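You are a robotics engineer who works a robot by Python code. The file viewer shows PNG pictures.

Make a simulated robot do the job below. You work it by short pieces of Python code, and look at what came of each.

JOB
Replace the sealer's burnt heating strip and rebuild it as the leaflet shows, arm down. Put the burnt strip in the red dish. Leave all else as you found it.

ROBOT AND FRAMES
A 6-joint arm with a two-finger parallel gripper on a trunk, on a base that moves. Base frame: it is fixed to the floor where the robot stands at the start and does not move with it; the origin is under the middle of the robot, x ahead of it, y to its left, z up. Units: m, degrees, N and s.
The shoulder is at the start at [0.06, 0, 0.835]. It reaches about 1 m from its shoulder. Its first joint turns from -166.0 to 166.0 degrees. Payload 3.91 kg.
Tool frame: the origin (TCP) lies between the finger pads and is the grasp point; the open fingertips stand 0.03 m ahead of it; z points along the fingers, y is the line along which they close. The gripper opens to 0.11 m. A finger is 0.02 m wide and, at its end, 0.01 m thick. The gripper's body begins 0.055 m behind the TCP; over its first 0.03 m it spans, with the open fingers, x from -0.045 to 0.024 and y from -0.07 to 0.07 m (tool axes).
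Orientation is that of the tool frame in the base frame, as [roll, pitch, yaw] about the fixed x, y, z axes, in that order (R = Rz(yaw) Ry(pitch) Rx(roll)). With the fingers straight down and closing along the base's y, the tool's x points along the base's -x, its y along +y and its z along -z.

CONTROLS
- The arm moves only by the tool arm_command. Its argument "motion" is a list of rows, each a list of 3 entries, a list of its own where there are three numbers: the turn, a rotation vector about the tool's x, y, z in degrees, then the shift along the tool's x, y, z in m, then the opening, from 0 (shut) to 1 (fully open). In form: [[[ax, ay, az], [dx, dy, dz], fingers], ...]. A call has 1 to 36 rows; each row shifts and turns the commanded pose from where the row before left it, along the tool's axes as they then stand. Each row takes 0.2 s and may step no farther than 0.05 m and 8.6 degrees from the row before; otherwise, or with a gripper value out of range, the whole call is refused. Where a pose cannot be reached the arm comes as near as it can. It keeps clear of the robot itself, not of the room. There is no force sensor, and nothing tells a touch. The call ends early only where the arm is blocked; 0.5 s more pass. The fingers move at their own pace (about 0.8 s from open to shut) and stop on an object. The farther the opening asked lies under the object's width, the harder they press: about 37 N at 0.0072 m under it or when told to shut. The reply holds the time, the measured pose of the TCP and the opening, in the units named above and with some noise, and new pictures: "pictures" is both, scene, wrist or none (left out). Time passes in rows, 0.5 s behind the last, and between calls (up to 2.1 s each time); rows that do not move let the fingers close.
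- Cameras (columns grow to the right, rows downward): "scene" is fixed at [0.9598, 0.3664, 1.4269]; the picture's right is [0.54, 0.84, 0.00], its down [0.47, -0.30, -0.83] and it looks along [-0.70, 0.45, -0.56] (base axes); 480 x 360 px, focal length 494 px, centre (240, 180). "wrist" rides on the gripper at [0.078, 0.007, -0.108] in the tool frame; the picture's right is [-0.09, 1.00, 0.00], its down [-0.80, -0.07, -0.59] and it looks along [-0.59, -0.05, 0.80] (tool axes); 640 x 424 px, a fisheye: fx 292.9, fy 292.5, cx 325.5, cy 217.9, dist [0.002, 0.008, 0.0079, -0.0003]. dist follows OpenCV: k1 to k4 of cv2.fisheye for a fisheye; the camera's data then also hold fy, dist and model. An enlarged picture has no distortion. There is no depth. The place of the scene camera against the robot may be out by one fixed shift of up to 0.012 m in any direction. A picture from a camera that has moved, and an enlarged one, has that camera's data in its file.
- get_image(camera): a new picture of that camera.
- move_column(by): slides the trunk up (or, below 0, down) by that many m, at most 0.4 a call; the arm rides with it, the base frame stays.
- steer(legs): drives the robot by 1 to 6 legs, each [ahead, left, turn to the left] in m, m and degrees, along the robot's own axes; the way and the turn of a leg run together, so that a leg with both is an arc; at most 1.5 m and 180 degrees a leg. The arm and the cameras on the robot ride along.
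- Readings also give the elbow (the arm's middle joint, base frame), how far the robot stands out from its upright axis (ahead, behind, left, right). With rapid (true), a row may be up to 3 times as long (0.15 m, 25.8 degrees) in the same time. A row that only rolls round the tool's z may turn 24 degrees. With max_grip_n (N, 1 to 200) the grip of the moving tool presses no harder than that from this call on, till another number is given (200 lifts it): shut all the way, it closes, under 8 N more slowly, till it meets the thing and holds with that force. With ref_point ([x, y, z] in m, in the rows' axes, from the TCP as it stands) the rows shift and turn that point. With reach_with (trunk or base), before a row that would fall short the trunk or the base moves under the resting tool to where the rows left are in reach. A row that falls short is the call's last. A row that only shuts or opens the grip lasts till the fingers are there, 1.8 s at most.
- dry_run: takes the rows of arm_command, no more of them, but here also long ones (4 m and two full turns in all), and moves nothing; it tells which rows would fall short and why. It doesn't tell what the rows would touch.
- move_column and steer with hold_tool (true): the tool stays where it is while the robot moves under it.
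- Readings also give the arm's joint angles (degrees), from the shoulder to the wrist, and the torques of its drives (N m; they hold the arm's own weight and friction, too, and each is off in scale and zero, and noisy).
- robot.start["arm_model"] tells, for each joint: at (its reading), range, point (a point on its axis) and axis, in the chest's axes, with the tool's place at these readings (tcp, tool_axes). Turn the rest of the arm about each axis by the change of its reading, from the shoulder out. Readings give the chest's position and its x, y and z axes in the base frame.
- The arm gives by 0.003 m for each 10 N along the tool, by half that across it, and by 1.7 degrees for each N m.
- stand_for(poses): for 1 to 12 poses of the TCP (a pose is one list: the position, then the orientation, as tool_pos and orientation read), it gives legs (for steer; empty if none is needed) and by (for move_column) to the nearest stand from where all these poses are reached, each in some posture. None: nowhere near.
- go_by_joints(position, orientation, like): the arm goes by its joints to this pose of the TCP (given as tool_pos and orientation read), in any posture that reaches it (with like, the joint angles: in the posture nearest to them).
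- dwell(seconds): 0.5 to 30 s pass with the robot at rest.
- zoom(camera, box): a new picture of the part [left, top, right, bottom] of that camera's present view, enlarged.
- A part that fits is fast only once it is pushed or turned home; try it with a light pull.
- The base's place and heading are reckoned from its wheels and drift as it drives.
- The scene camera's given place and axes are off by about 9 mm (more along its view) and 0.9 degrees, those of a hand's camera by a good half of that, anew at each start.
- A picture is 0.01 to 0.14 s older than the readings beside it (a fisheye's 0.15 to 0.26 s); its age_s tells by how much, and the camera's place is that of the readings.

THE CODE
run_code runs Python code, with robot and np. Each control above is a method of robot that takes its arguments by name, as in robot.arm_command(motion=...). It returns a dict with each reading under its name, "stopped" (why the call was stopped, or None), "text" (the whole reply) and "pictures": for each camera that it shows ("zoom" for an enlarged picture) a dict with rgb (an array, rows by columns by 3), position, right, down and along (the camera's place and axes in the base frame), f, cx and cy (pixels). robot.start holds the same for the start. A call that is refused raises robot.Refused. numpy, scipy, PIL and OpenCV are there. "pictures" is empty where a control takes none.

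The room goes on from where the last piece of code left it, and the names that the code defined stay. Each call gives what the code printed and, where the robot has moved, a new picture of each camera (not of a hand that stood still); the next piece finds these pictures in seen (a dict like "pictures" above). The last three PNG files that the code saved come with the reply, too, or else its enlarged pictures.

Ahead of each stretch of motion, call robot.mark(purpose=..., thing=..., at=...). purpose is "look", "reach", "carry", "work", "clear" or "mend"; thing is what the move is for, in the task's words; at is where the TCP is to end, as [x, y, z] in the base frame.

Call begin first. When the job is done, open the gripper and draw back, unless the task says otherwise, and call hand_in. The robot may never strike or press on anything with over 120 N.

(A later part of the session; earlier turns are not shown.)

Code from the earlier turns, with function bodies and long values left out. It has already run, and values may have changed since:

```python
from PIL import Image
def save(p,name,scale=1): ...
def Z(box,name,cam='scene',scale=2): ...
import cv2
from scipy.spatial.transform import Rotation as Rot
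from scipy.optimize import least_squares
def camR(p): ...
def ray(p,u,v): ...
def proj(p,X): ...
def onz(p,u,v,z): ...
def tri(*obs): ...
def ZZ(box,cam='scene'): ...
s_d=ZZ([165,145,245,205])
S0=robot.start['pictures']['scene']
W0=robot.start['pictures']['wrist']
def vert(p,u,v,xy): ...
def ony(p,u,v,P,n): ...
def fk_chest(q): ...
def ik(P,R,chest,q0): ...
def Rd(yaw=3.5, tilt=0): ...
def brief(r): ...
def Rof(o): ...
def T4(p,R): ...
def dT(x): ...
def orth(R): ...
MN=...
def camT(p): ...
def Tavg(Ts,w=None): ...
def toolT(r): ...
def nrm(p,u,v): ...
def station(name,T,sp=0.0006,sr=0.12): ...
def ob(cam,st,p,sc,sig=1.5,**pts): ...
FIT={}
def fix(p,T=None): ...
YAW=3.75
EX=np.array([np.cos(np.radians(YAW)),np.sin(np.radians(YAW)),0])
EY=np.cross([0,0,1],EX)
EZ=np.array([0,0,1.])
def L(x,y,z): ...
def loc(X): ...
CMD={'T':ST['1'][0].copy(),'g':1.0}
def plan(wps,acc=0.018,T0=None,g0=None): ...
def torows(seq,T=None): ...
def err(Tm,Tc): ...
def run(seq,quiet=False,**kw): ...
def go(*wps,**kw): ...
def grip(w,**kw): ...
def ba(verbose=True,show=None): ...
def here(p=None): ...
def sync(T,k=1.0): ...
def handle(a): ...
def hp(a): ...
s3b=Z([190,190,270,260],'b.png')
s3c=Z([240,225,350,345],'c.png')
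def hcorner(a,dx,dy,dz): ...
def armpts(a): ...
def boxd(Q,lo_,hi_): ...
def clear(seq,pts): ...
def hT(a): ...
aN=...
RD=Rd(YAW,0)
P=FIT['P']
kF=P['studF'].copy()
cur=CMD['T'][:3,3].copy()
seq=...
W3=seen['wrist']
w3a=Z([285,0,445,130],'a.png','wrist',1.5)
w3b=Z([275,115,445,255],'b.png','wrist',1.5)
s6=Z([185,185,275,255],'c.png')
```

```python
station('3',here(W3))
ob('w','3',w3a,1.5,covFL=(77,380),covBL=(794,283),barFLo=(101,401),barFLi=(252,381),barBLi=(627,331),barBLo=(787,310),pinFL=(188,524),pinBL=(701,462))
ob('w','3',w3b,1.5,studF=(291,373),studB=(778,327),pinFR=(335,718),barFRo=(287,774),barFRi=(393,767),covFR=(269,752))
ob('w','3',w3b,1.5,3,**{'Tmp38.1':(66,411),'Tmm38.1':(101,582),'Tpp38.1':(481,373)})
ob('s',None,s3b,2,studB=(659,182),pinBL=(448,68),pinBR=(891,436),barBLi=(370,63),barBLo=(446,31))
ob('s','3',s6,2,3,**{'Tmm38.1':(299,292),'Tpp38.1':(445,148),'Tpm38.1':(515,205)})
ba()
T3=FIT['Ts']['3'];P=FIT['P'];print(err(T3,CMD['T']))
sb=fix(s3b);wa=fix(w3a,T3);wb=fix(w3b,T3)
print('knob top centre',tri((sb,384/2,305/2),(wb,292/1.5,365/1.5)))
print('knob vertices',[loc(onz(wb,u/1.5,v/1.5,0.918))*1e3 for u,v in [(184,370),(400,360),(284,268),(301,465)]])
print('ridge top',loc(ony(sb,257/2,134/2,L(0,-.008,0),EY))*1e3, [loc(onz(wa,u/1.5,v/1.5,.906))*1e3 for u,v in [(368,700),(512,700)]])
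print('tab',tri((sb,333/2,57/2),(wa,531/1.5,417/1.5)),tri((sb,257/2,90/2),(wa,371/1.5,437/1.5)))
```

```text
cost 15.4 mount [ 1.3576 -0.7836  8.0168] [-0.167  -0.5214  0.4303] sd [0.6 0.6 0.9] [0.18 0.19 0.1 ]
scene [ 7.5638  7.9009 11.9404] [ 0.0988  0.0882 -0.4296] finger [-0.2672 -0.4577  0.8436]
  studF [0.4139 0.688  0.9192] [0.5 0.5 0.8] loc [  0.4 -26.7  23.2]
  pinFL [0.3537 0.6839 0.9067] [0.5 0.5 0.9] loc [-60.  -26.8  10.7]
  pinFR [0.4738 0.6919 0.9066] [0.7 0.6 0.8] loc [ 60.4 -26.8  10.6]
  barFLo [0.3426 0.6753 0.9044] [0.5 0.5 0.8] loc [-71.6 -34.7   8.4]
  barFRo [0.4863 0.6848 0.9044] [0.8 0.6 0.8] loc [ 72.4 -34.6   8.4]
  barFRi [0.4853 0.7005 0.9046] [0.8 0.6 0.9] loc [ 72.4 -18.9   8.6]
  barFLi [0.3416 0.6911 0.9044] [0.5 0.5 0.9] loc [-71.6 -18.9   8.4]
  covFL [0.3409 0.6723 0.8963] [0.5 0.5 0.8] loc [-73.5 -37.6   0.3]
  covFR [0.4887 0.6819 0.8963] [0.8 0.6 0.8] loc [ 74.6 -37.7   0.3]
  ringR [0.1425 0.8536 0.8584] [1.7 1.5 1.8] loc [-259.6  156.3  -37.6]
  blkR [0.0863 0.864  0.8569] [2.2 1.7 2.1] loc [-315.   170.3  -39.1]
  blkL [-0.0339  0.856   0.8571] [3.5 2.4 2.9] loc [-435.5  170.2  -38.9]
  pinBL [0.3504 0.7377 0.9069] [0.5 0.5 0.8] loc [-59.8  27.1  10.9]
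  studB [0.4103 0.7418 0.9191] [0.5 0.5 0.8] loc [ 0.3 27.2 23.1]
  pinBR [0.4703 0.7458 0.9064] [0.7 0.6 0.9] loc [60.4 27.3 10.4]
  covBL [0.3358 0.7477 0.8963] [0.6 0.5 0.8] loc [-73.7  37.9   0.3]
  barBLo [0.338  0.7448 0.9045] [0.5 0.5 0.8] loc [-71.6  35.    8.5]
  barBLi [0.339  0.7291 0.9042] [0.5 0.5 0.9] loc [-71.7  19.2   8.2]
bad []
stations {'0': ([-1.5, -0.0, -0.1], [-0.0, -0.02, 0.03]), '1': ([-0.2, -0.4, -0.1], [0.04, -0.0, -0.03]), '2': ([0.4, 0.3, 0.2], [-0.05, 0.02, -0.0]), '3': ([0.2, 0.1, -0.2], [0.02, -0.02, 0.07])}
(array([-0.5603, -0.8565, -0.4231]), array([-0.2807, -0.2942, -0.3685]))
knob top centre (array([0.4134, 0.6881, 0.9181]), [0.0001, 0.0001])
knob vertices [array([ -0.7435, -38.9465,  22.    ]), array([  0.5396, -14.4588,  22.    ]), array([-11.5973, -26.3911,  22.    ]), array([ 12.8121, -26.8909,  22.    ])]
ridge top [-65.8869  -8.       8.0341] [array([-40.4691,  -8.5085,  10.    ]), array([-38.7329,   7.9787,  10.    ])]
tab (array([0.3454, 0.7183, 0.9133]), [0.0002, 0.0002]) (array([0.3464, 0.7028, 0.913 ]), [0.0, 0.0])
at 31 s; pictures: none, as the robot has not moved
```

```python
O=np.mean([P[k] for k in ['pinFL','pinFR','pinBL','pinBR','studF','studB']],0);O[2]=0.8958
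YAW=3.8;EX=np.array([np.cos(np.radians(YAW)),np.sin(np.radians(YAW)),0]);EY=np.cross([0,0,1],EX);RD=Rd(YAW)
print(O,'back knob vertices',[loc(onz(wb,u/1.5,v/1.5,0.918))*1e3 for u,v in [(663,333),(889,310),(767,422)]])
sync(T3)
TIP=0.0296
Rk=Rd(YAW+12);pk=L(0,-.027,0.0112+TIP)
robot.mark(purpose='reach',thing="front black knob",at=pk.tolist())
go(dict(p=pk+[0,0,.012],R=Rk,r=.004),dict(p=pk,v=.012))
r=grip(0,max_grip_n=200);tq0=np.array(r['joint torques'])
k0=Z([200,195,245,240],'a.png')
robot.mark(purpose='work',thing="front black knob",at=(pk+[0,0,.004]).tolist())
r=go(dict(p=pk+[0,0,.004],v=.002))
k1=Z([200,195,245,240],'b.png');k1w=Z([270,120,390,240],'c.png','wrist',1.5)
```

```text
[0.4121 0.7148 0.8958] back knob vertices [array([ 0.0178, 14.7201, 22.2   ]), array([-0.1534, 39.3556, 22.2   ]), array([12.4243, 27.1876, 22.2   ])]
t 32.3 rows 4 pos [0.414, 0.6888, 0.9356] w 0.0381 err mm [ 0.1  0.9 -1. ] deg [-0.07  0.6   0.1 ] tq [-1.45, -27.67, -2.61, -8.6, -1.12, -0.12, 0.18]
t 33.1 rows 1 pos [0.4132, 0.6868, 0.9361] w 0.0234 err mm [-0.7 -1.1 -0.5] deg [ 0.3  0.4 -0. ] tq [-1.0, -27.37, -2.44, -8.67, -1.21, 0.08, 0.17]
t 33.7 rows 2 pos [0.4133, 0.6868, 0.9361] w 0.0234 err mm [-0.6 -1.1 -4.5] deg [ 0.4   0.42 -0.  ] tq [0.56, -32.95, -2.87, -10.15, -1.72, 0.66, 0.16]
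at 34 s; pictures: scene, wrist, a.png, b.png, c.png
```

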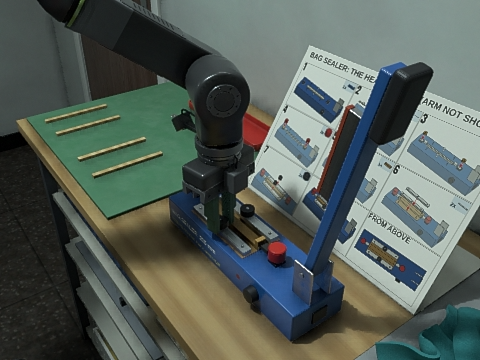

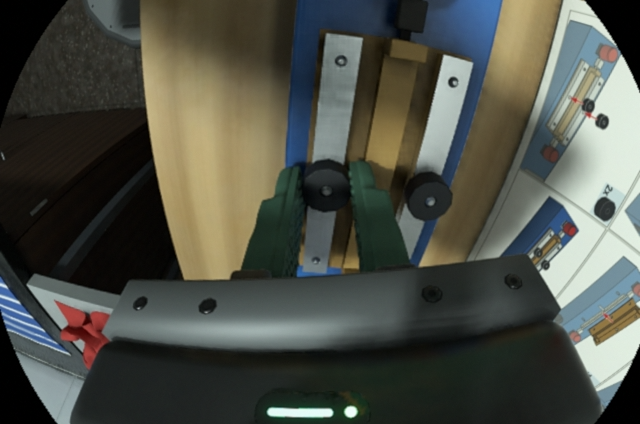

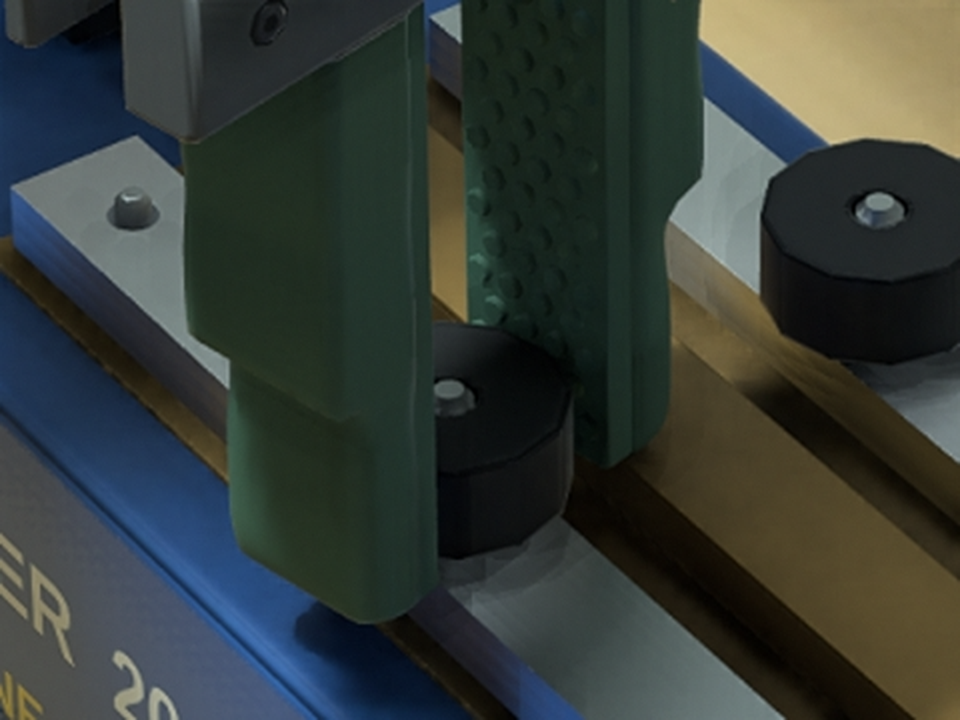

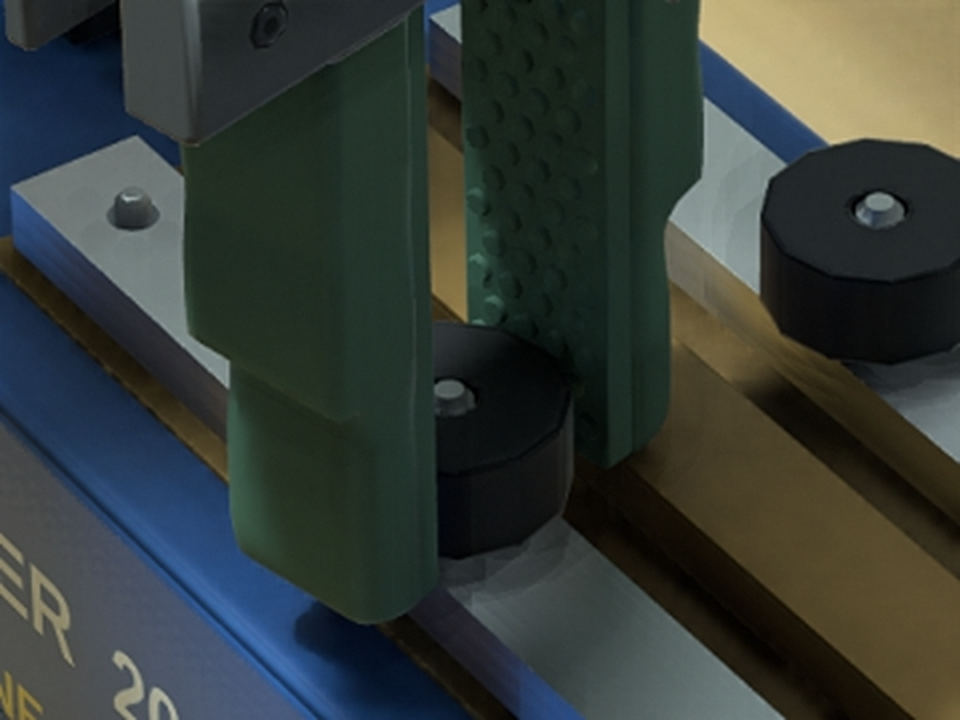

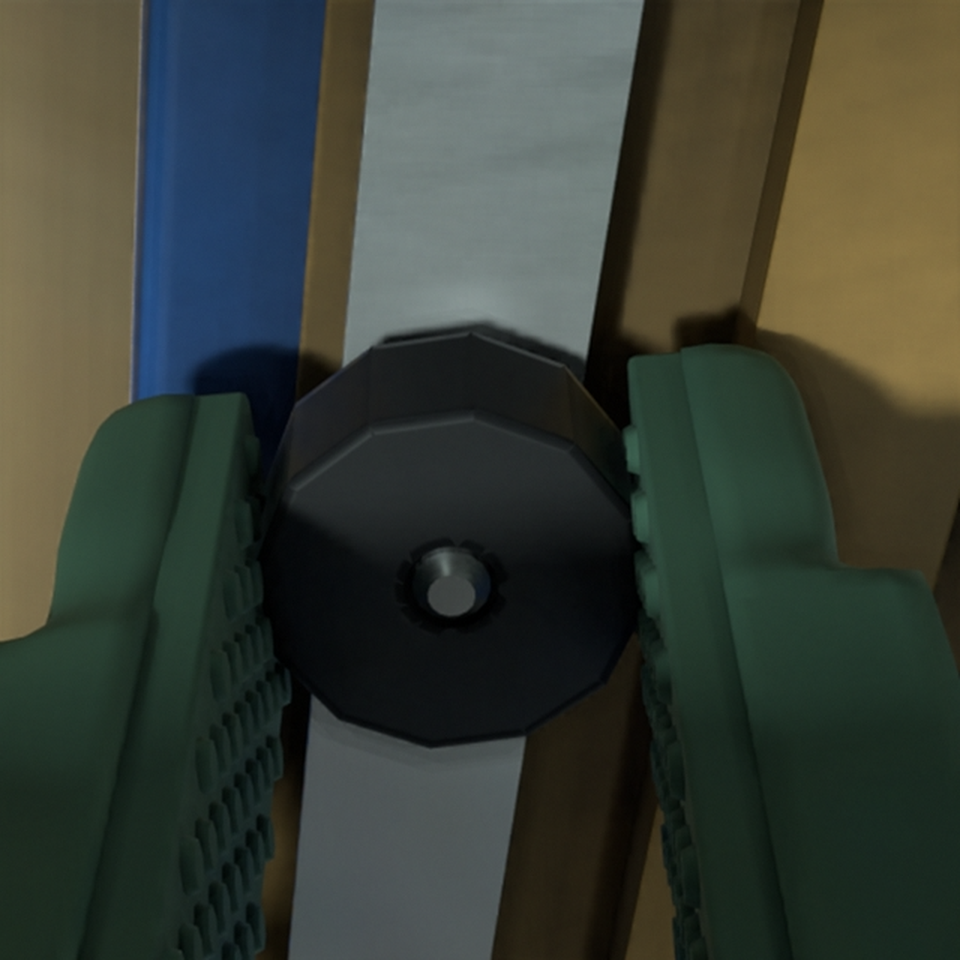

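```python
pk2=pk+[0,0,.002]
r=run([(T4(pk2,Rd(YAW+12+a)),0) for a in (2,5,8)])
k1w=Z([270,120,390,240],'c.png','wrist',1.5);k1=Z([200,195,245,240],'b.png')
```

```text
t 34.6 rows 3 pos [0.4133, 0.687, 0.9362] w 0.0234 err mm [-0.6 -0.9 -2.4] deg [ 0.1   0.26 -0.2 ] tq [0.94, -31.17, -2.4, -10.61, -2.44, 0.63, 0.28]
at 35 s; pictures: scene, wrist, c.png, b.png
```

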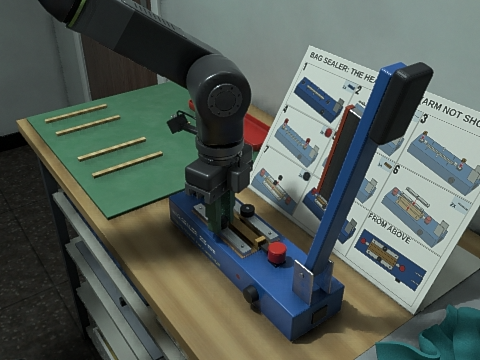

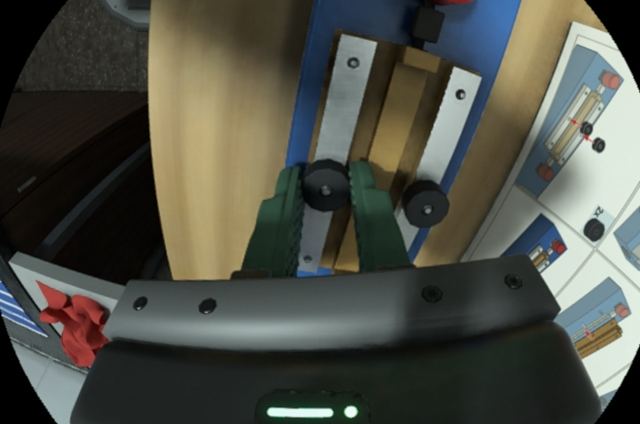

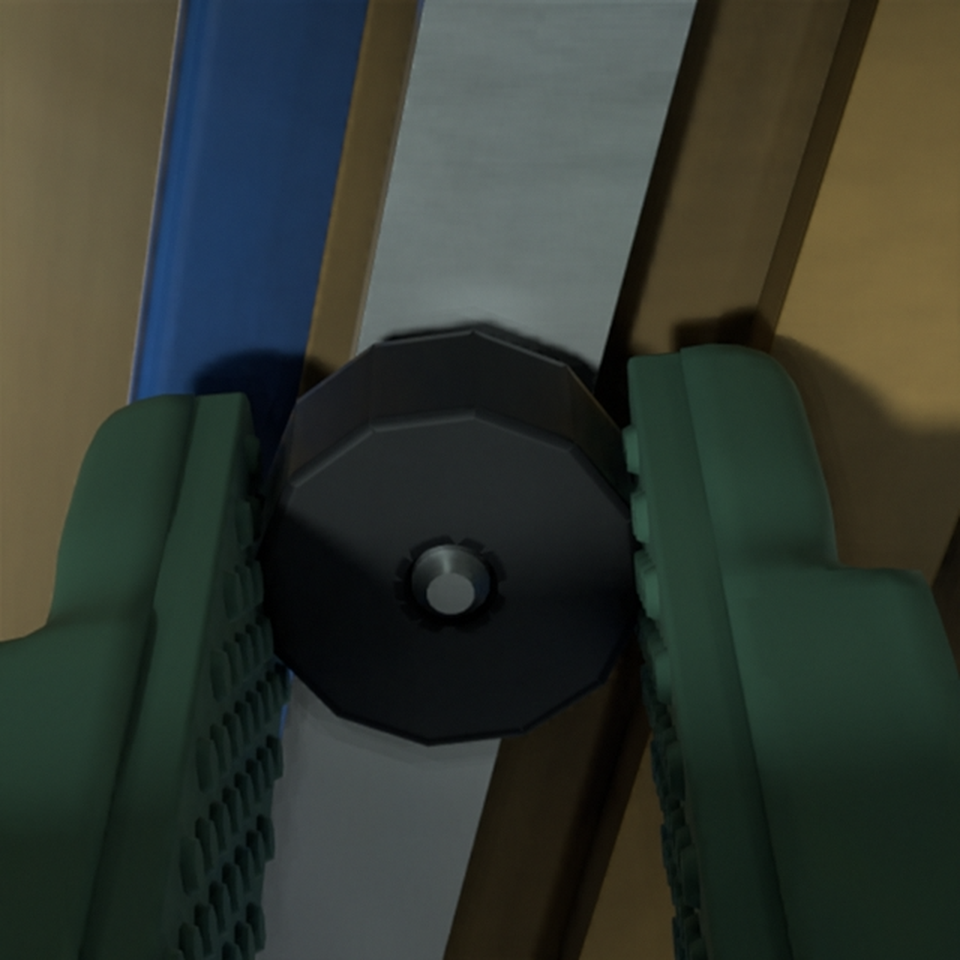

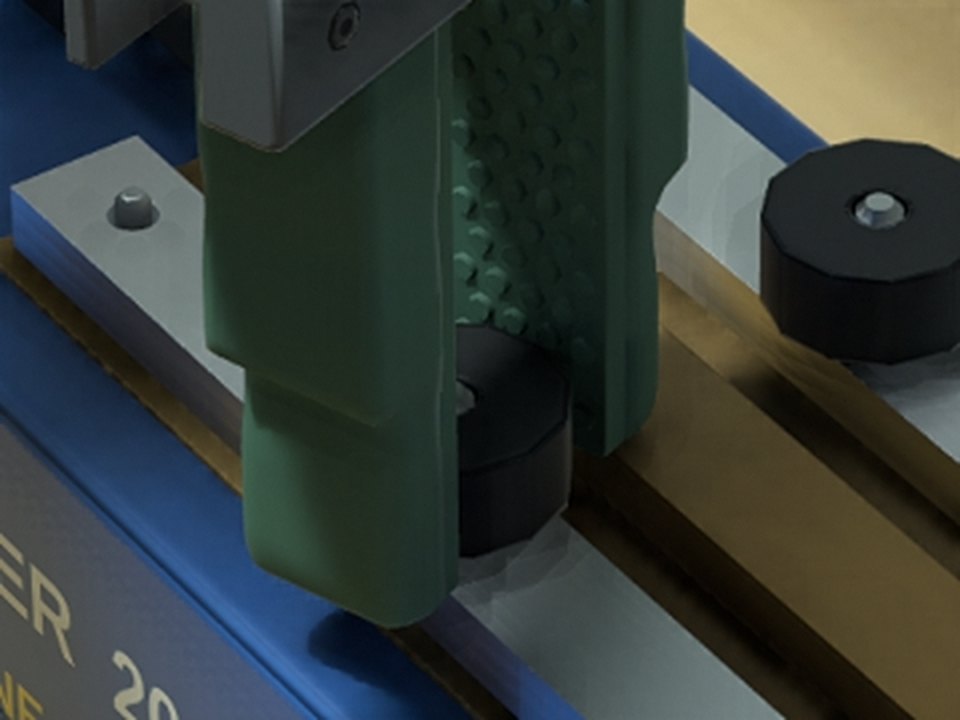

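```python
r=run([(T4(pk2,Rd(YAW+12+a)),0) for a in (16,32,52,72,86,92)])
print(r['joint angles'])
k1w=Z([270,120,390,240],'c.png','wrist',1.5);k1=Z([200,195,245,240],'b.png')
```

```text
t 36.1 rows 6 pos [0.4132, 0.6881, 0.9374] w 0.0234 err mm [-0.7  0.2 -1.2] deg [0.06 0.13 0.  ] tq [2.55, -30.32, -2.5, -9.39, -2.51, 0.29, 0.13]
[-74.0, 46.1, 0.0, 78.0, 0.2, 55.8, -33.9]
at 36 s; pictures: scene, wrist, c.png, b.png
```

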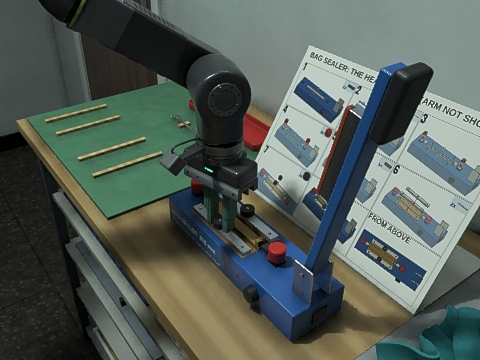

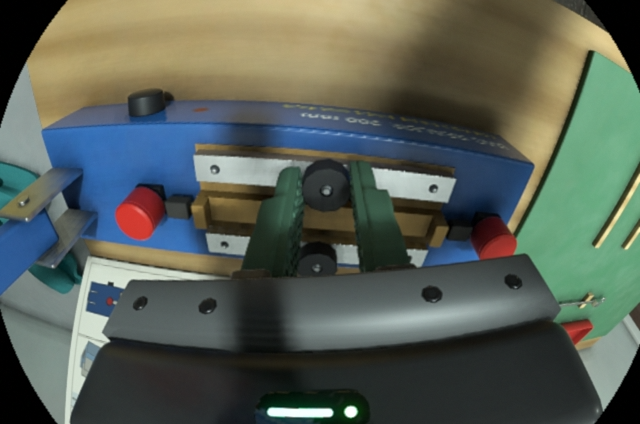

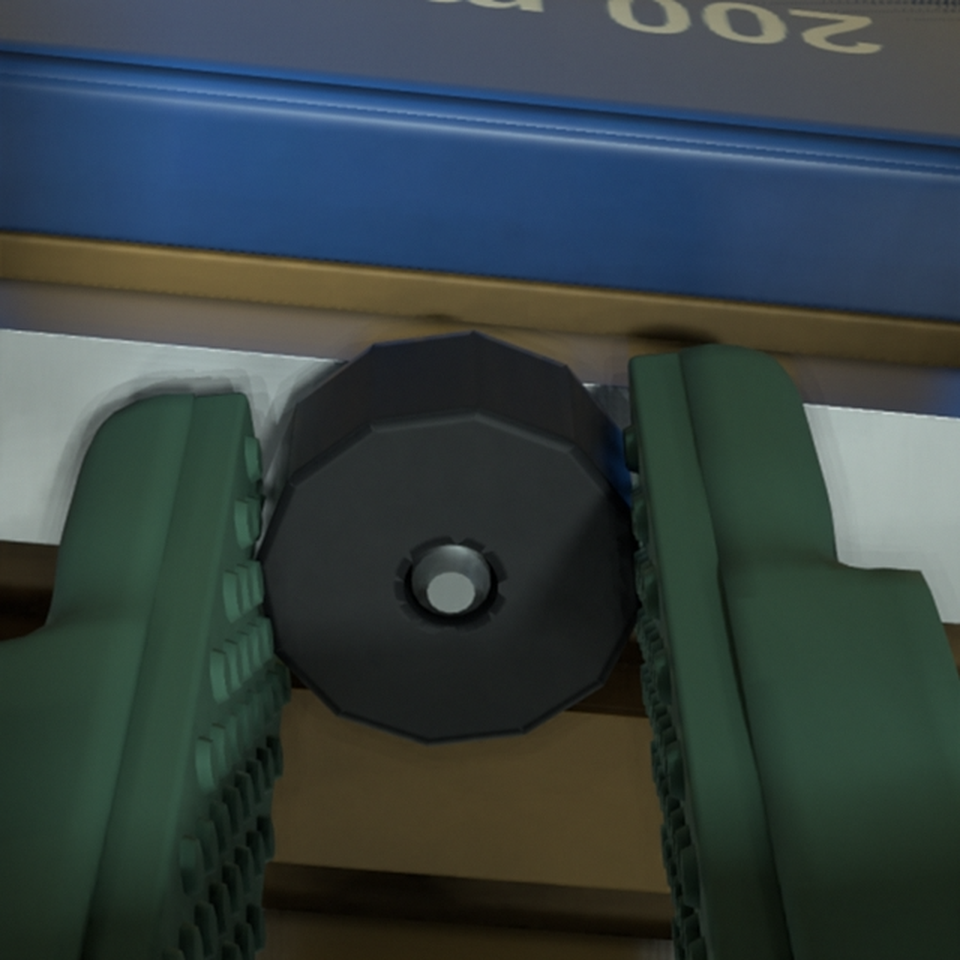

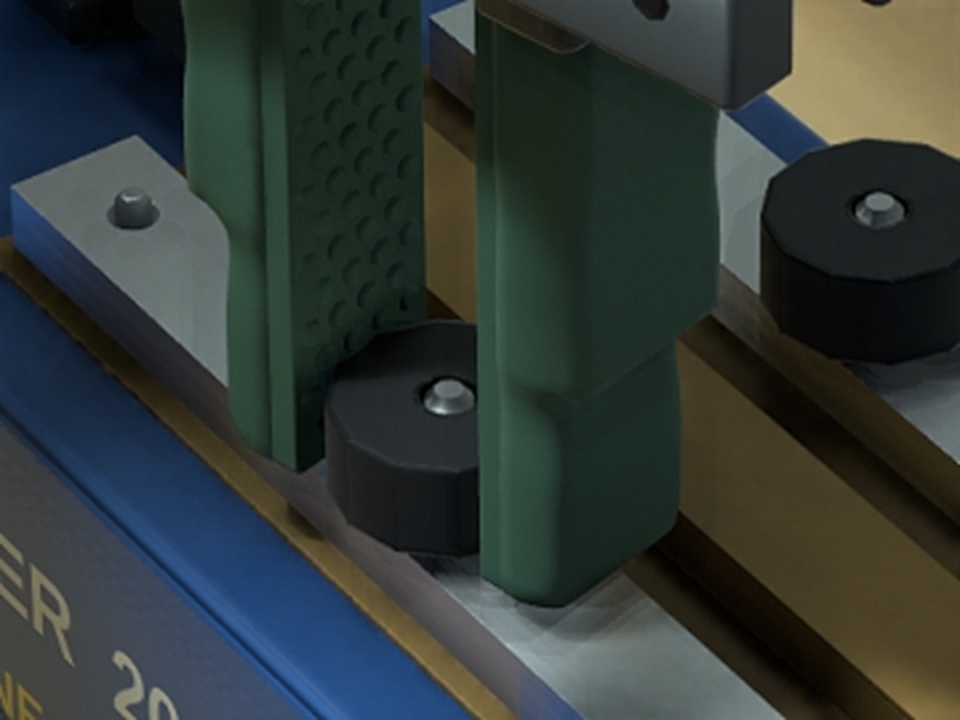

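```python
import os,glob
fs=sorted(glob.glob('*zoom*.png'));print(fs[-8:])
ims=[np.asarray(Image.open(f).convert('L')).astype(np.float32) for f in fs[-7:]]
print([i.shape for i in ims])
def blob(im,c,r=14,th=None):
    x,y=int(c[0]),int(c[1]);p=cv2.resize(im[y-r:y+r,x-r:x+r],None,fx=10,fy=10,interpolation=cv2.INTER_CUBIC);return p
wz=[i for i in ims if i.shape[0]==640]
out=np.hstack([np.clip(blob(i,(301,390),48)*2.2,0,255) for i in wz]).astype('uint8')
Image.fromarray(out).resize((out.shape[1]//2,out.shape[0]//2)).save('a.png')
for i in wz:
    print(i[388:416,298:304].mean(1).round(0)); print('  ',i[488:502,284:290].mean(1).round(0))
```

```text
[]
[]
Traceback (most recent call last):
  File "code32", line 9, in <module>
    out=np.hstack([np.clip(blob(i,(301,390),48)*2.2,0,255) for i in wz]).astype('uint8')
        ~~~~~~~~~^^^^^^^^^^^^^^^^^^^^^^^^^^^^^^^^^^^^^^^^^^^^^^^^^^^^^^^
ValueError: need at least one array to concatenate
at 36 s; pictures: none, as the robot has not moved
```

```python
ref=k1w
Rk2=Rd(YAW+104)
r=run([(T4(pk+[0,0,z],Rk2),0) for z in (.004,.006,.0075)])
k1w=Z([270,120,390,240],'c.png','wrist',1.5);k1=Z([200,195,245,240],'b.png')
```

```text
t 37.0 rows 3 pos [0.4137, 0.6866, 0.9363] w 0.0234 err mm [-0.2 -1.3 -7.8] deg [-0.19  0.25  0.1 ] tq [0.36, -39.04, -2.39, -14.7, -3.11, -0.06, 0.17]
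at 37 s; pictures: scene, wrist, c.png, b.png
```

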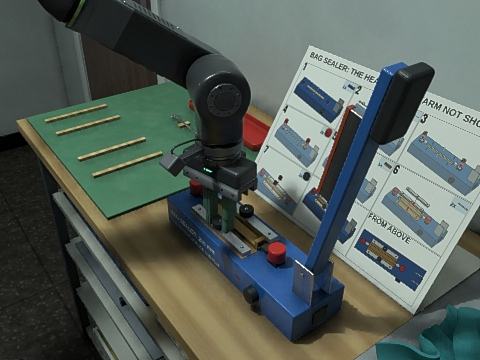

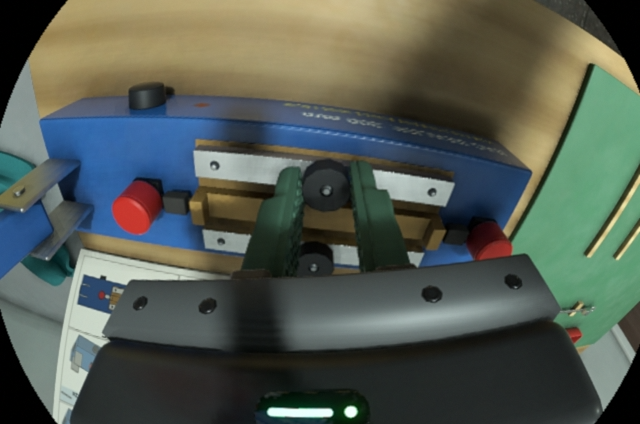

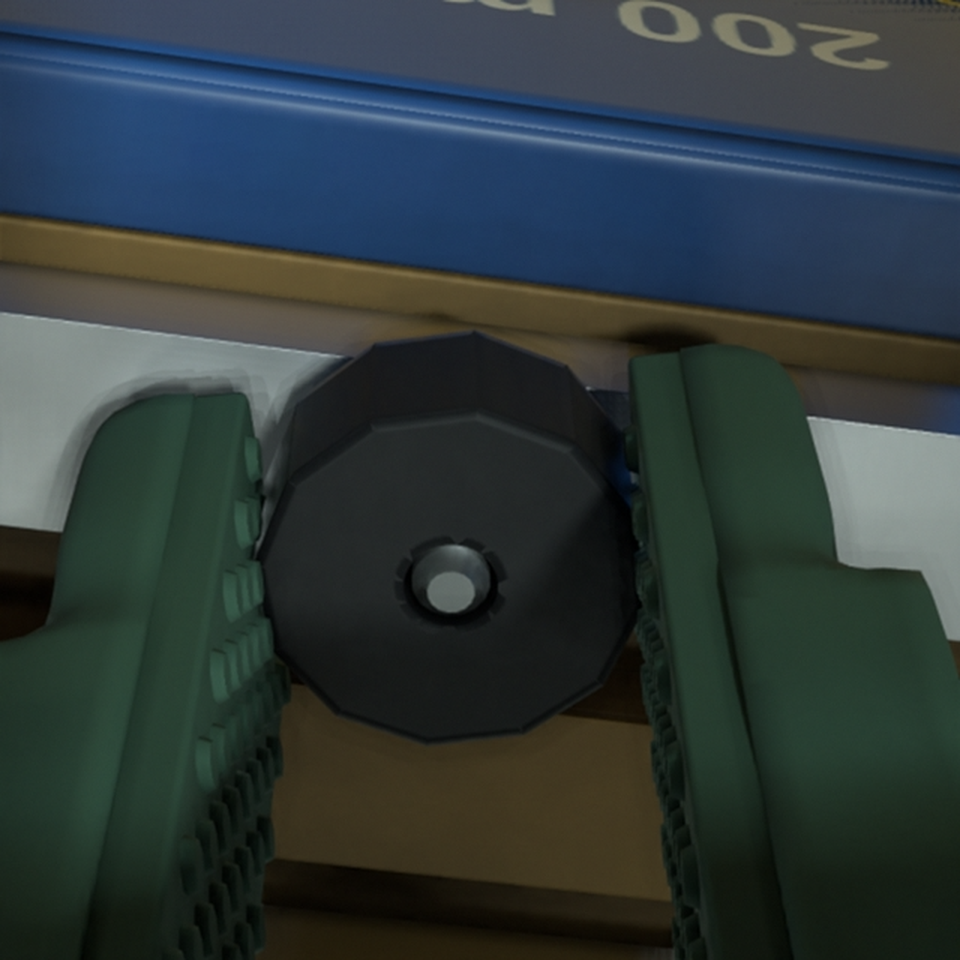

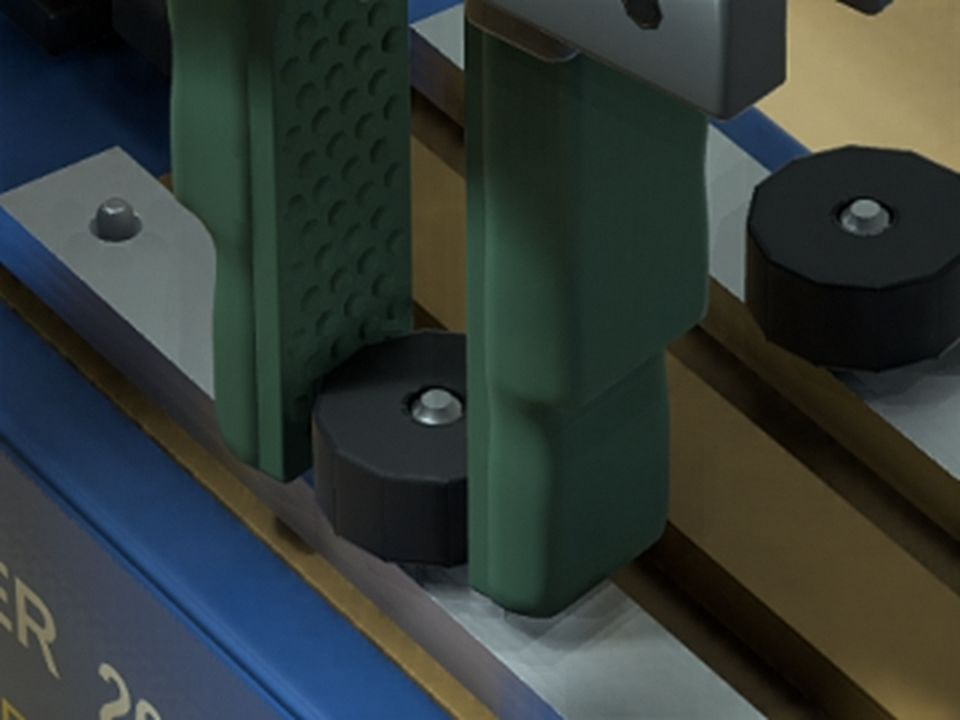

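```python
ref2=k1w
pk2=pk+[0,0,.0015]
r=run([(T4(pk2,Rk2),0)]+[(T4(pk2,Rd(YAW+104+a)),0) for a in (10,32,55,78,101,120,130,132,132)])
print(r['joint angles'])
k1w=Z([270,120,390,240],'c.png','wrist',1.5);k1=Z([200,195,245,240],'b.png')
def shift(a,b,c,r):
    A=cv2.cvtColor(np.asarray(a['rgb']).astype('uint8'),cv2.COLOR_RGB2GRAY).astype(np.float32)
    out=[]
    for p in (a,b):
        G=np.asarray(p['rgb']).astype(np.float32).mean(2)[c[1]-r:c[1]+r,c[0]-r:c[0]+r]
        out.append(cv2.resize(G,None,fx=8,fy=8,interpolation=cv2.INTER_CUBIC))
    return np.hstack(out)
Image.fromarray(np.clip(shift(ref2,k1w,(301,390),45)*2,0,255).astype('uint8')).save('a.png')
```

```text
t 39.0 rows 10 pos [0.4136, 0.6842, 0.9376] w 0.0234 err mm [-0.3 -3.7 -0.5] deg [-0.43  0.25  0.  ] tq [-3.17, -29.71, -2.66, -14.26, -1.68, -2.22, 0.14]
[-73.9, 46.2, 0.0, 77.9, 0.2, 56.5, -166.1]
at 39 s; pictures: scene, wrist, c.png, b.png, a.png
```

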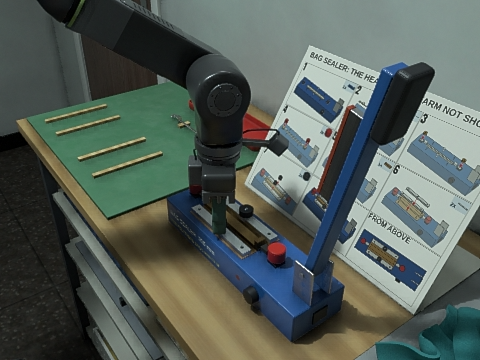

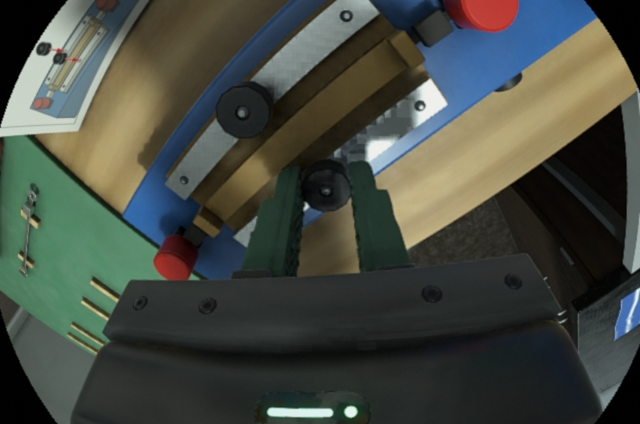

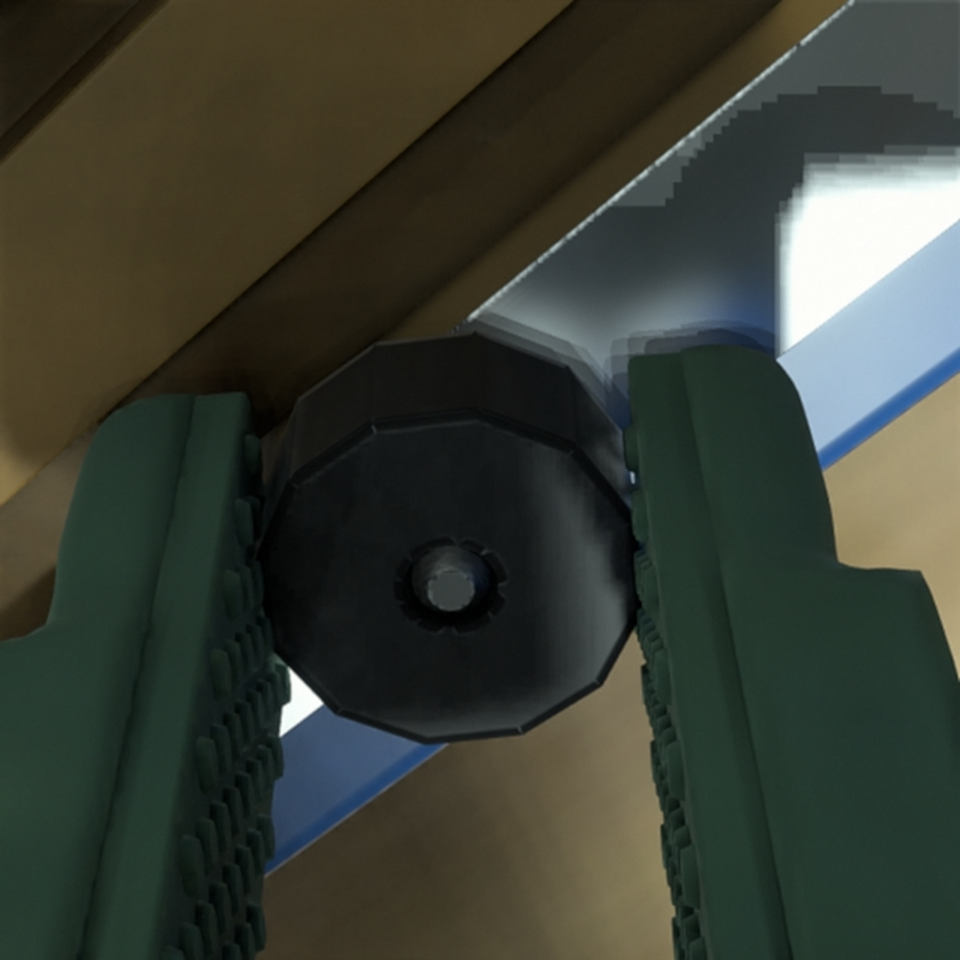

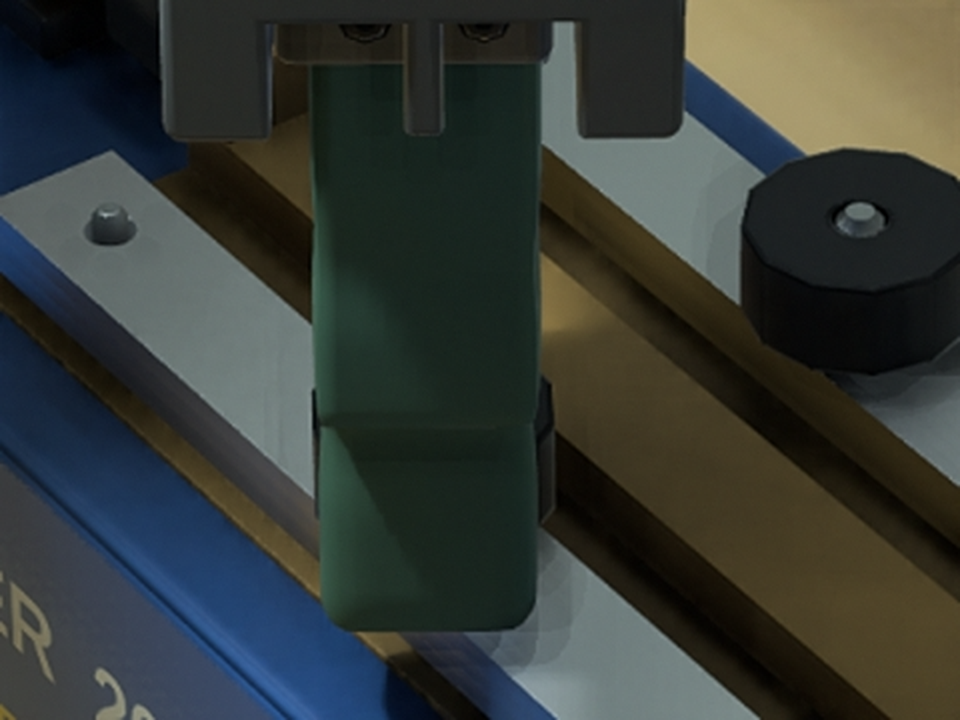

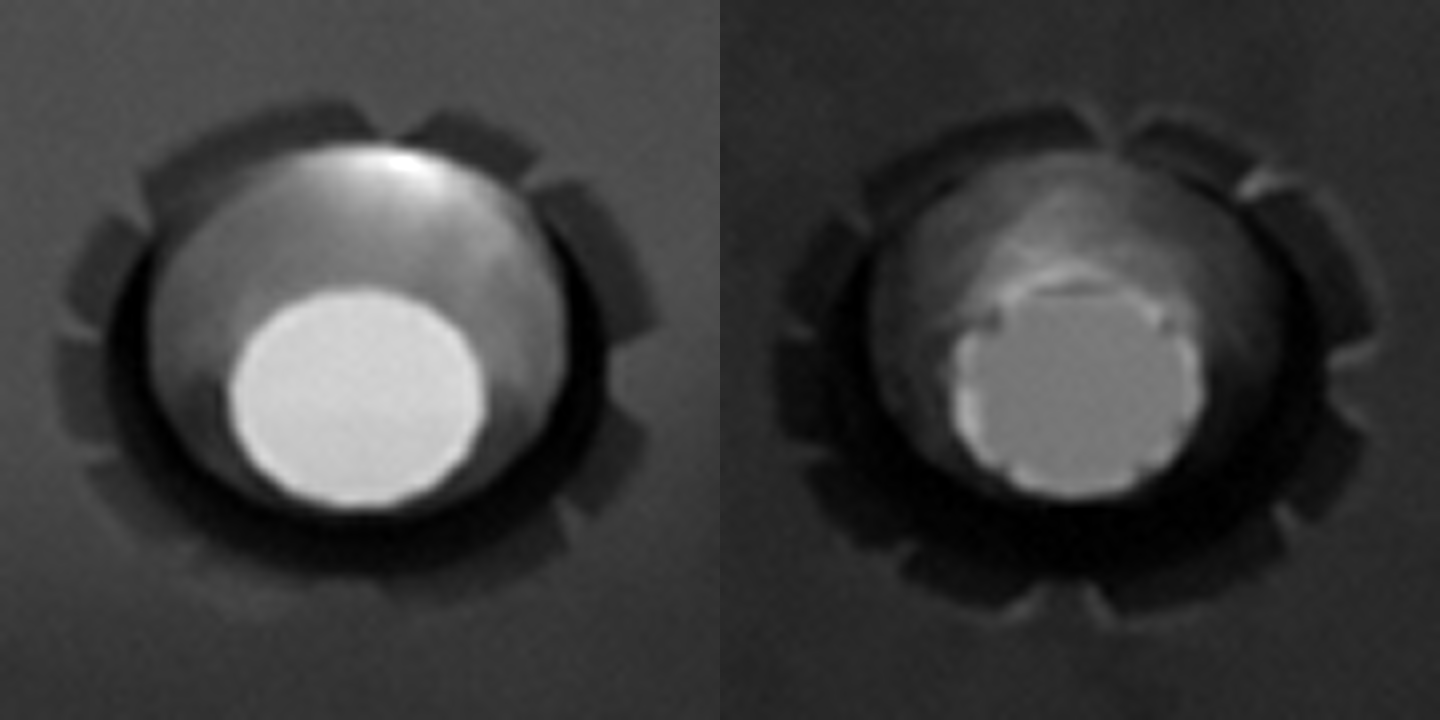

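```python
O0=O.copy();YAW0=YAW
def gray(p): return np.asarray(p['rgb']).astype(np.float32).mean(2)
def grad(G):
    G=cv2.GaussianBlur(np.log(G+8),(0,0),1.0);return np.hypot(cv2.Sobel(G,cv2.CV_32F,1,0),cv2.Sobel(G,cv2.CV_32F,0,1))
def match(a,b,c,r=22,s=30):
    A=grad(gray(a));B=grad(gray(b));x,y=int(c[0]),int(c[1])
    t=A[max(y-r,0):y+r,max(x-r,0):x+r];x0,y0=max(x-r-s,0),max(y-r-s,0)
    m=cv2.matchTemplate(B[y0:y+r+s,x0:x+r+s],t,cv2.TM_CCOEFF_NORMED);j,i=np.unravel_index(m.argmax(),m.shape)
    f=lambda a,b,c_: 0.5*(a-c_)/(a-2*b+c_)
    di=f(*m[j,i-1:i+2]) if 0<i<m.shape[1]-1 else 0;dj=f(*m[j-1:j+2,i]) if 0<j<m.shape[0]-1 else 0
    return np.array([x0+i+di-max(x-r,0),y0+j+dj-max(y-r,0)]),m.max()
SREF=[(s3c,[240,225,350,345],[((260,150),.9403),((232,276),.8958),((106,205),.872),((388,186),.8958),((315,268),.872)]),
      (s3b,[190,190,270,260],[((92,245),.878),((138,290),.878),((40,195),.878)]),
      (s_d,[165,145,245,205],[((26,314),.8958)])]
def sealer(update=True):
    global O,YAW,EX,EY,RD
    A=[];B=[]
    for ref_,box,fe in SREF:
        z=ZZ(box)
        for c,h in fe:
            d,q=match(ref_,z,c)
            if q>0.6: A.append(onz(fix(ref_),*c,h)[:2]);B.append(onz(fix(z),*(np.array(c)+d),h)[:2])
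    A=np.array(A)-O0[:2];B=np.array(B)-O0[:2]
    f=lambda x:((A@np.array([[np.cos(x[2]),np.sin(x[2])],[-np.sin(x[2]),np.cos(x[2])]])+x[:2]-B)*1e3).ravel()
    s=least_squares(f,[0,0,0],loss='cauchy',f_scale=.2,x_scale=1e-3)
    print('sealer shift mm',(s.x[:2]*1e3).round(2),'deg',np.degrees(s.x[2]).round(3),'n',len(A),'res',np.abs(s.fun).max().round(2))
    if update:
        O=O0+[s.x[0],s.x[1],0];YAW=YAW0+np.degrees(s.x[2]);EX=np.array([np.cos(np.radians(YAW)),np.sin(np.radians(YAW)),0]);EY=np.cross([0,0,1],EX);RD=Rd(YAW)
sealer()
I4=np.eye(4)
def intool(p,u,v,zt): return onz(fix(p,I4),u,v,zt)
for zt in (.0175,.0185,.0195): print(zt,intool(k1w,450.5/1.5,584/1.5,zt)*1e3, np.linalg.norm(intool(k1w,473/1.5,412/1.5,zt)-intool(k1w,428/1.5,743/1.5,zt)))
Image.fromarray(np.zeros((8,8,3),'uint8')).save('a.png')
```

```text
sealer shift mm [ 0.75 -2.64] deg 0.776 n 8 res 0.17
0.0175 [ 1.2695  0.04   17.5   ] 0.024406521828587234
0.0185 [ 0.6608 -0.0205 18.5   ] 0.024610608741071904
0.0195 [ 0.0522 -0.081  19.5   ] 0.02481469565355658
at 39 s; pictures: a.png
```

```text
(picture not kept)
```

```python
def rolls(total,T=None,g=None,first=10,last=(8,2)):
    T=CMD['T'].copy() if T is None else T; g=CMD['g'] if g is None else g
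    s=np.sign(total);rest=abs(total)-first-sum(last);n=int(np.ceil(rest/23.5))
    steps=[first]+[rest/n]*n+list(last);a=0;out=[]
    for d in steps:
        a+=s*d;out.append((T@T4([0,0,0],Rot.from_euler('z',-a,degrees=True).as_matrix()),g))
    return out   # total>0: anticlockwise from above
def hold(n=1): return [(CMD['T'].copy(),CMD['g'])]*n
def tip_in_tool(p,u,v,zworld):
    X=onz(fix(p,CMD['T']),u,v,zworld);return (np.linalg.inv(CMD['T'])@np.r_[X,1])[:3]
robot.mark(purpose='work',thing="front black knob",at=L(0,-.027,0.0112+TIP).tolist())
Ta=T4(L(0,-.027,0.0112+TIP+.0005),CMD['T'][:3,:3]);g=0.034/.11
r=run([(Ta,0),(Ta,g)]+rolls(-330,Ta,g,last=(8,2,0)))
print(r['joint angles'])
k1w=Z([270,120,390,240],'c.png','wrist',1.5)
```

```text
t 43.3 rows 20 pos [0.4155, 0.6842, 0.9376] w 0.034 err mm [ 0.5 -1.1  0.5] deg [-0.1  0.2  0.1] tq [-1.68, -27.16, -2.61, -8.76, -1.0, 0.02, 0.19]
[-73.7, 46.0, 0.0, 78.2, 0.4, 55.9, 163.5]
at 43 s; pictures: scene, wrist, c.png
```

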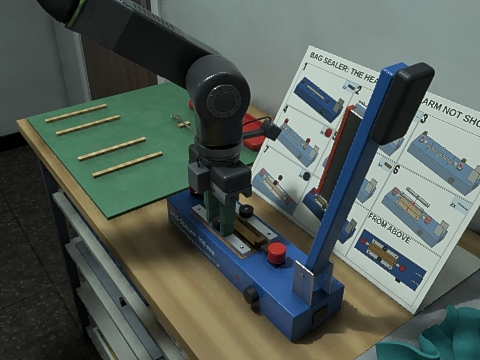

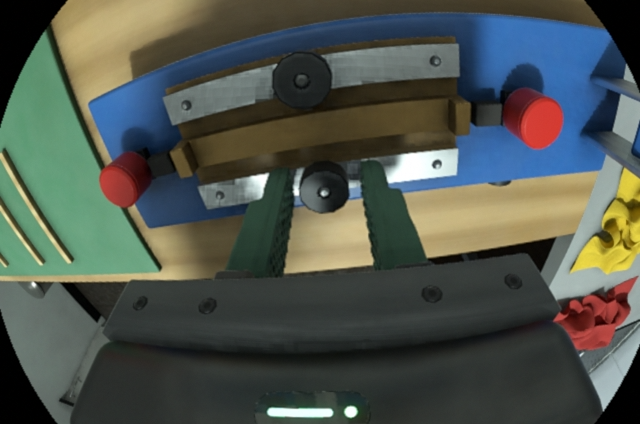

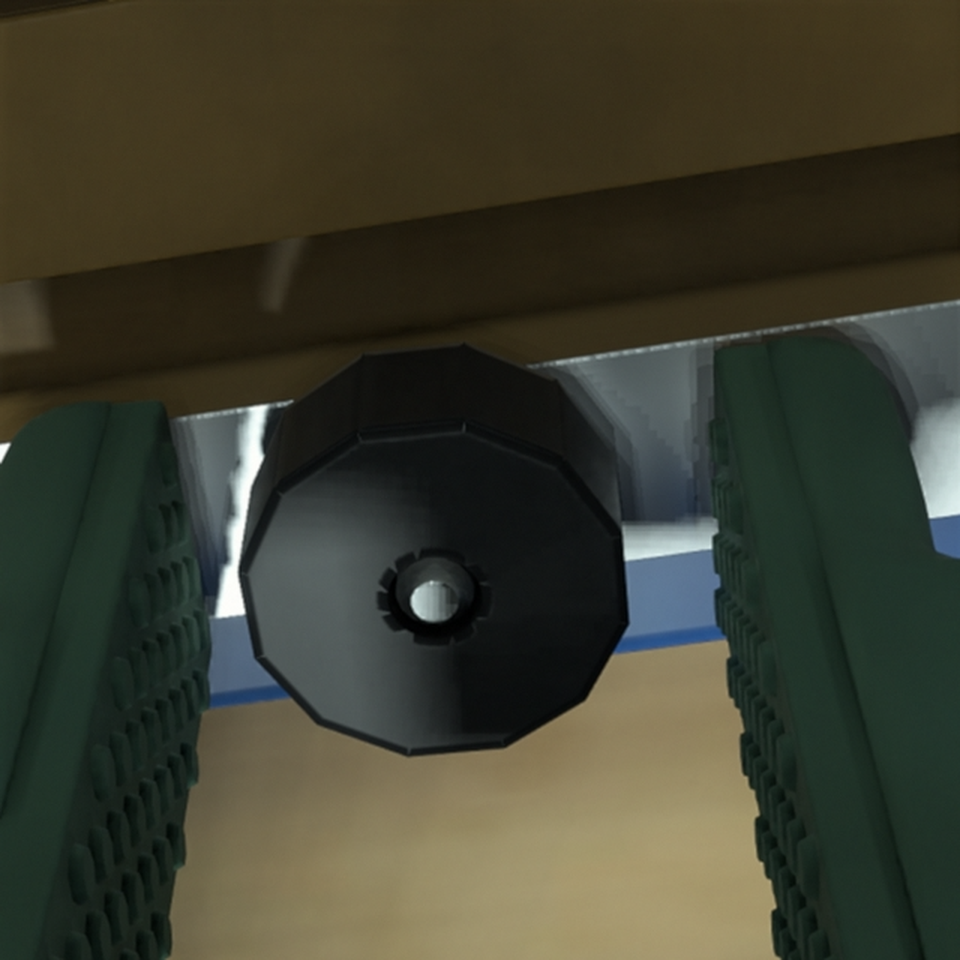

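```python
from PIL import ImageDraw
MON={}
def montage(items,name='a.png',half=0.006,cell=320,cols=3,T=None,gain=None):
    # items: (cam, world point); cross marks the predicted place
    T=CMD['T'] if T is None else T
    rows_=int(np.ceil(len(items)/cols));out=Image.new('RGB',(cell*cols,cell*rows_));MON.clear();MON.update(cell=cell,cols=cols,it=[])
    for i,(cam,X) in enumerate(items):
        base=fix(W0,T) if cam=='w' else fix(S0)
        u,v=proj(base,X)[0];h=50 if cam=='w' else 30;Wd,Ht=(640,424) if cam=='w' else (480,360)
        u=np.clip(u,h,Wd-h);v=np.clip(v,h,Ht-h)
        z=ZZ([int(u-h),int(v-h),int(u+h),int(v+h)],'wrist' if cam=='w' else 'scene')
        zf=fix(z,T) if cam=='w' else fix(z)
        c=proj(zf,X)[0];dist=(X-zf['position'])@zf['along'];k=cell/2/(half*zf['f']/dist)
        A=np.array([[k,0,cell/2-k*c[0]+(k-1)/2],[0,k,cell/2-k*c[1]+(k-1)/2]])
        im=cv2.warpAffine(np.asarray(z['rgb']).astype('uint8'),A,(cell,cell),flags=cv2.INTER_CUBIC).astype(float)
        im=255*(np.clip(im/max(np.percentile(im,99.5),60),0,1))**0.75
        im=Image.fromarray(im.astype('uint8'));d=ImageDraw.Draw(im);m=cell/2
        for a,b in [((m-14,m),(m-4,m)),((m+4,m),(m+14,m)),((m,m-14),(m,m-4)),((m,m+4),(m,m+14))]: d.line([a,b],fill=(255,0,255))
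        out.paste(im,((i%cols)*cell,(i//cols)*cell));MON['it'].append((cam,X,z,c,k))
    out.save(name)
def pick(u,v):
    cell=MON['cell'];i=int(v//cell)*MON['cols']+int(u//cell);cam,X,z,c,k=MON['it'][i]
    return cam,X,z,c[0]+(u%cell-cell/2)/k,c[1]+(v%cell-cell/2)/k
FE=dict(pinFL=(-.06,-.027,.0108),pinFR=(.06,-.027,.0108),pinBL=(-.06,.027,.0108),pinBR=(.06,.027,.0108),studF=(0,-.027,.0233),studB=(0,.027,.0233))
montage([('w',L(*v)) for v in FE.values()])
```

```text
at 43 s; pictures: a.png
```

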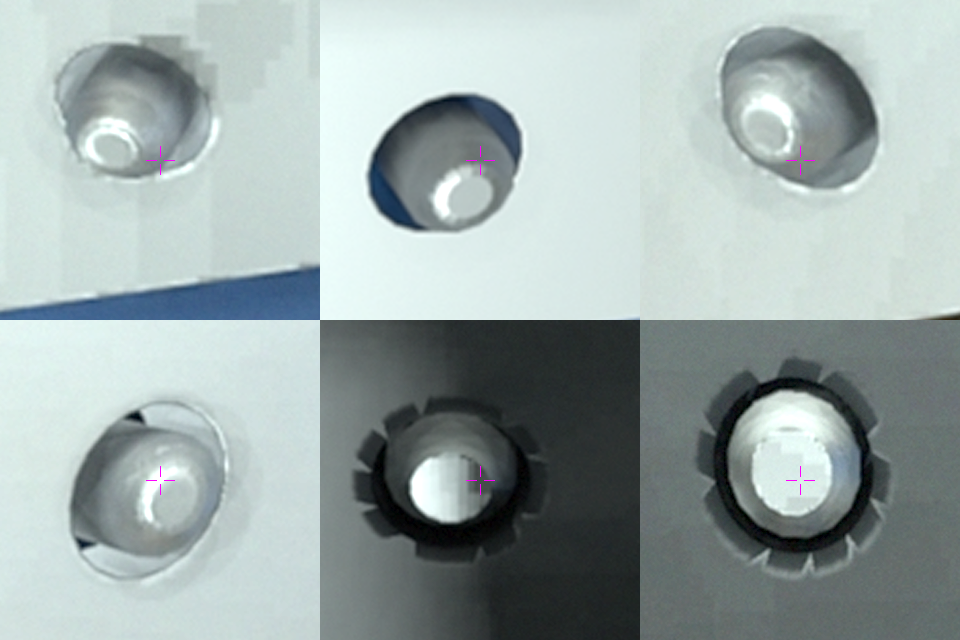

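```python
def pnp(picks,T0=None,sp=.002,sr=.5):
    T0=CMD['T'] if T0 is None else T0
    ob_=[]
    for u,v in picks:
        cam,X,z,a,b=pick(u,v)
        if cam=='w': ob_.append((X,nrm(z,a,b)))
    def f(x):
        C=T0@dT(x)@FIT['M'];res=[]
        for X,d in ob_:
            c=(X-C[:3,3])@C[:3,:3];n=np.linalg.norm(c);res.append((c/n-d)*n/0.0001)
        return np.r_[np.concatenate(res),x[:3]/sp,x[3:]/np.radians(sr)]
    s=least_squares(f,np.zeros(6),x_scale=1e-3);T=T0@dT(s.x)
    e=err(T,T0);print('pnp - cmd: mm',e[0].round(2),'deg',e[1].round(2),'res(0.1mm)',np.linalg.norm(s.fun[:-6].reshape(-1,3),axis=1).round(1))
    print('  tcp loc mm',(loc(T[:3,3])*1e3).round(2))
    return T
Tv=pnp([(111,149),(469,197),(764,131),(173,496),(450,488),(791,473)])
print('stud in tool',(np.linalg.inv(Tv)@np.r_[L(*FE['studF']),1])[:3]*1e3)
print('readings',err(here(seen['wrist']),CMD['T']))
```

```text
pnp - cmd: mm [ 1.1  -0.45 -1.45] deg [-0.    0.26  0.87] res(0.1mm) [0.2 1.1 0.9 0.3 1.8 0.5]
  tcp loc mm [  1.06 -27.54  39.85]
stud in tool [ 0.4661 -1.0155 16.5521]
readings (array([-0.0058, -1.3071,  0.5543]), array([-0.1119,  0.2632,  0.1602]))
at 43 s; pictures: none, as the robot has not moved
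```

```python
sealer()
def tl(T,x,y,z): return (T@np.array([x,y,z,1.]))[:3]
w=0.017+0.00084
montage([('s',tl(Tv,sx*.0097,sy*w,.0296)) for sx in(1,-1) for sy in (1,-1)]+[('s',L(*FE['pinFR'])),('s',L(*FE['pinFL']))],half=.008)
```

```text
sealer shift mm [ 0.75 -2.65] deg 0.777 n 8 res 0.19
at 43 s; pictures: a.png
```

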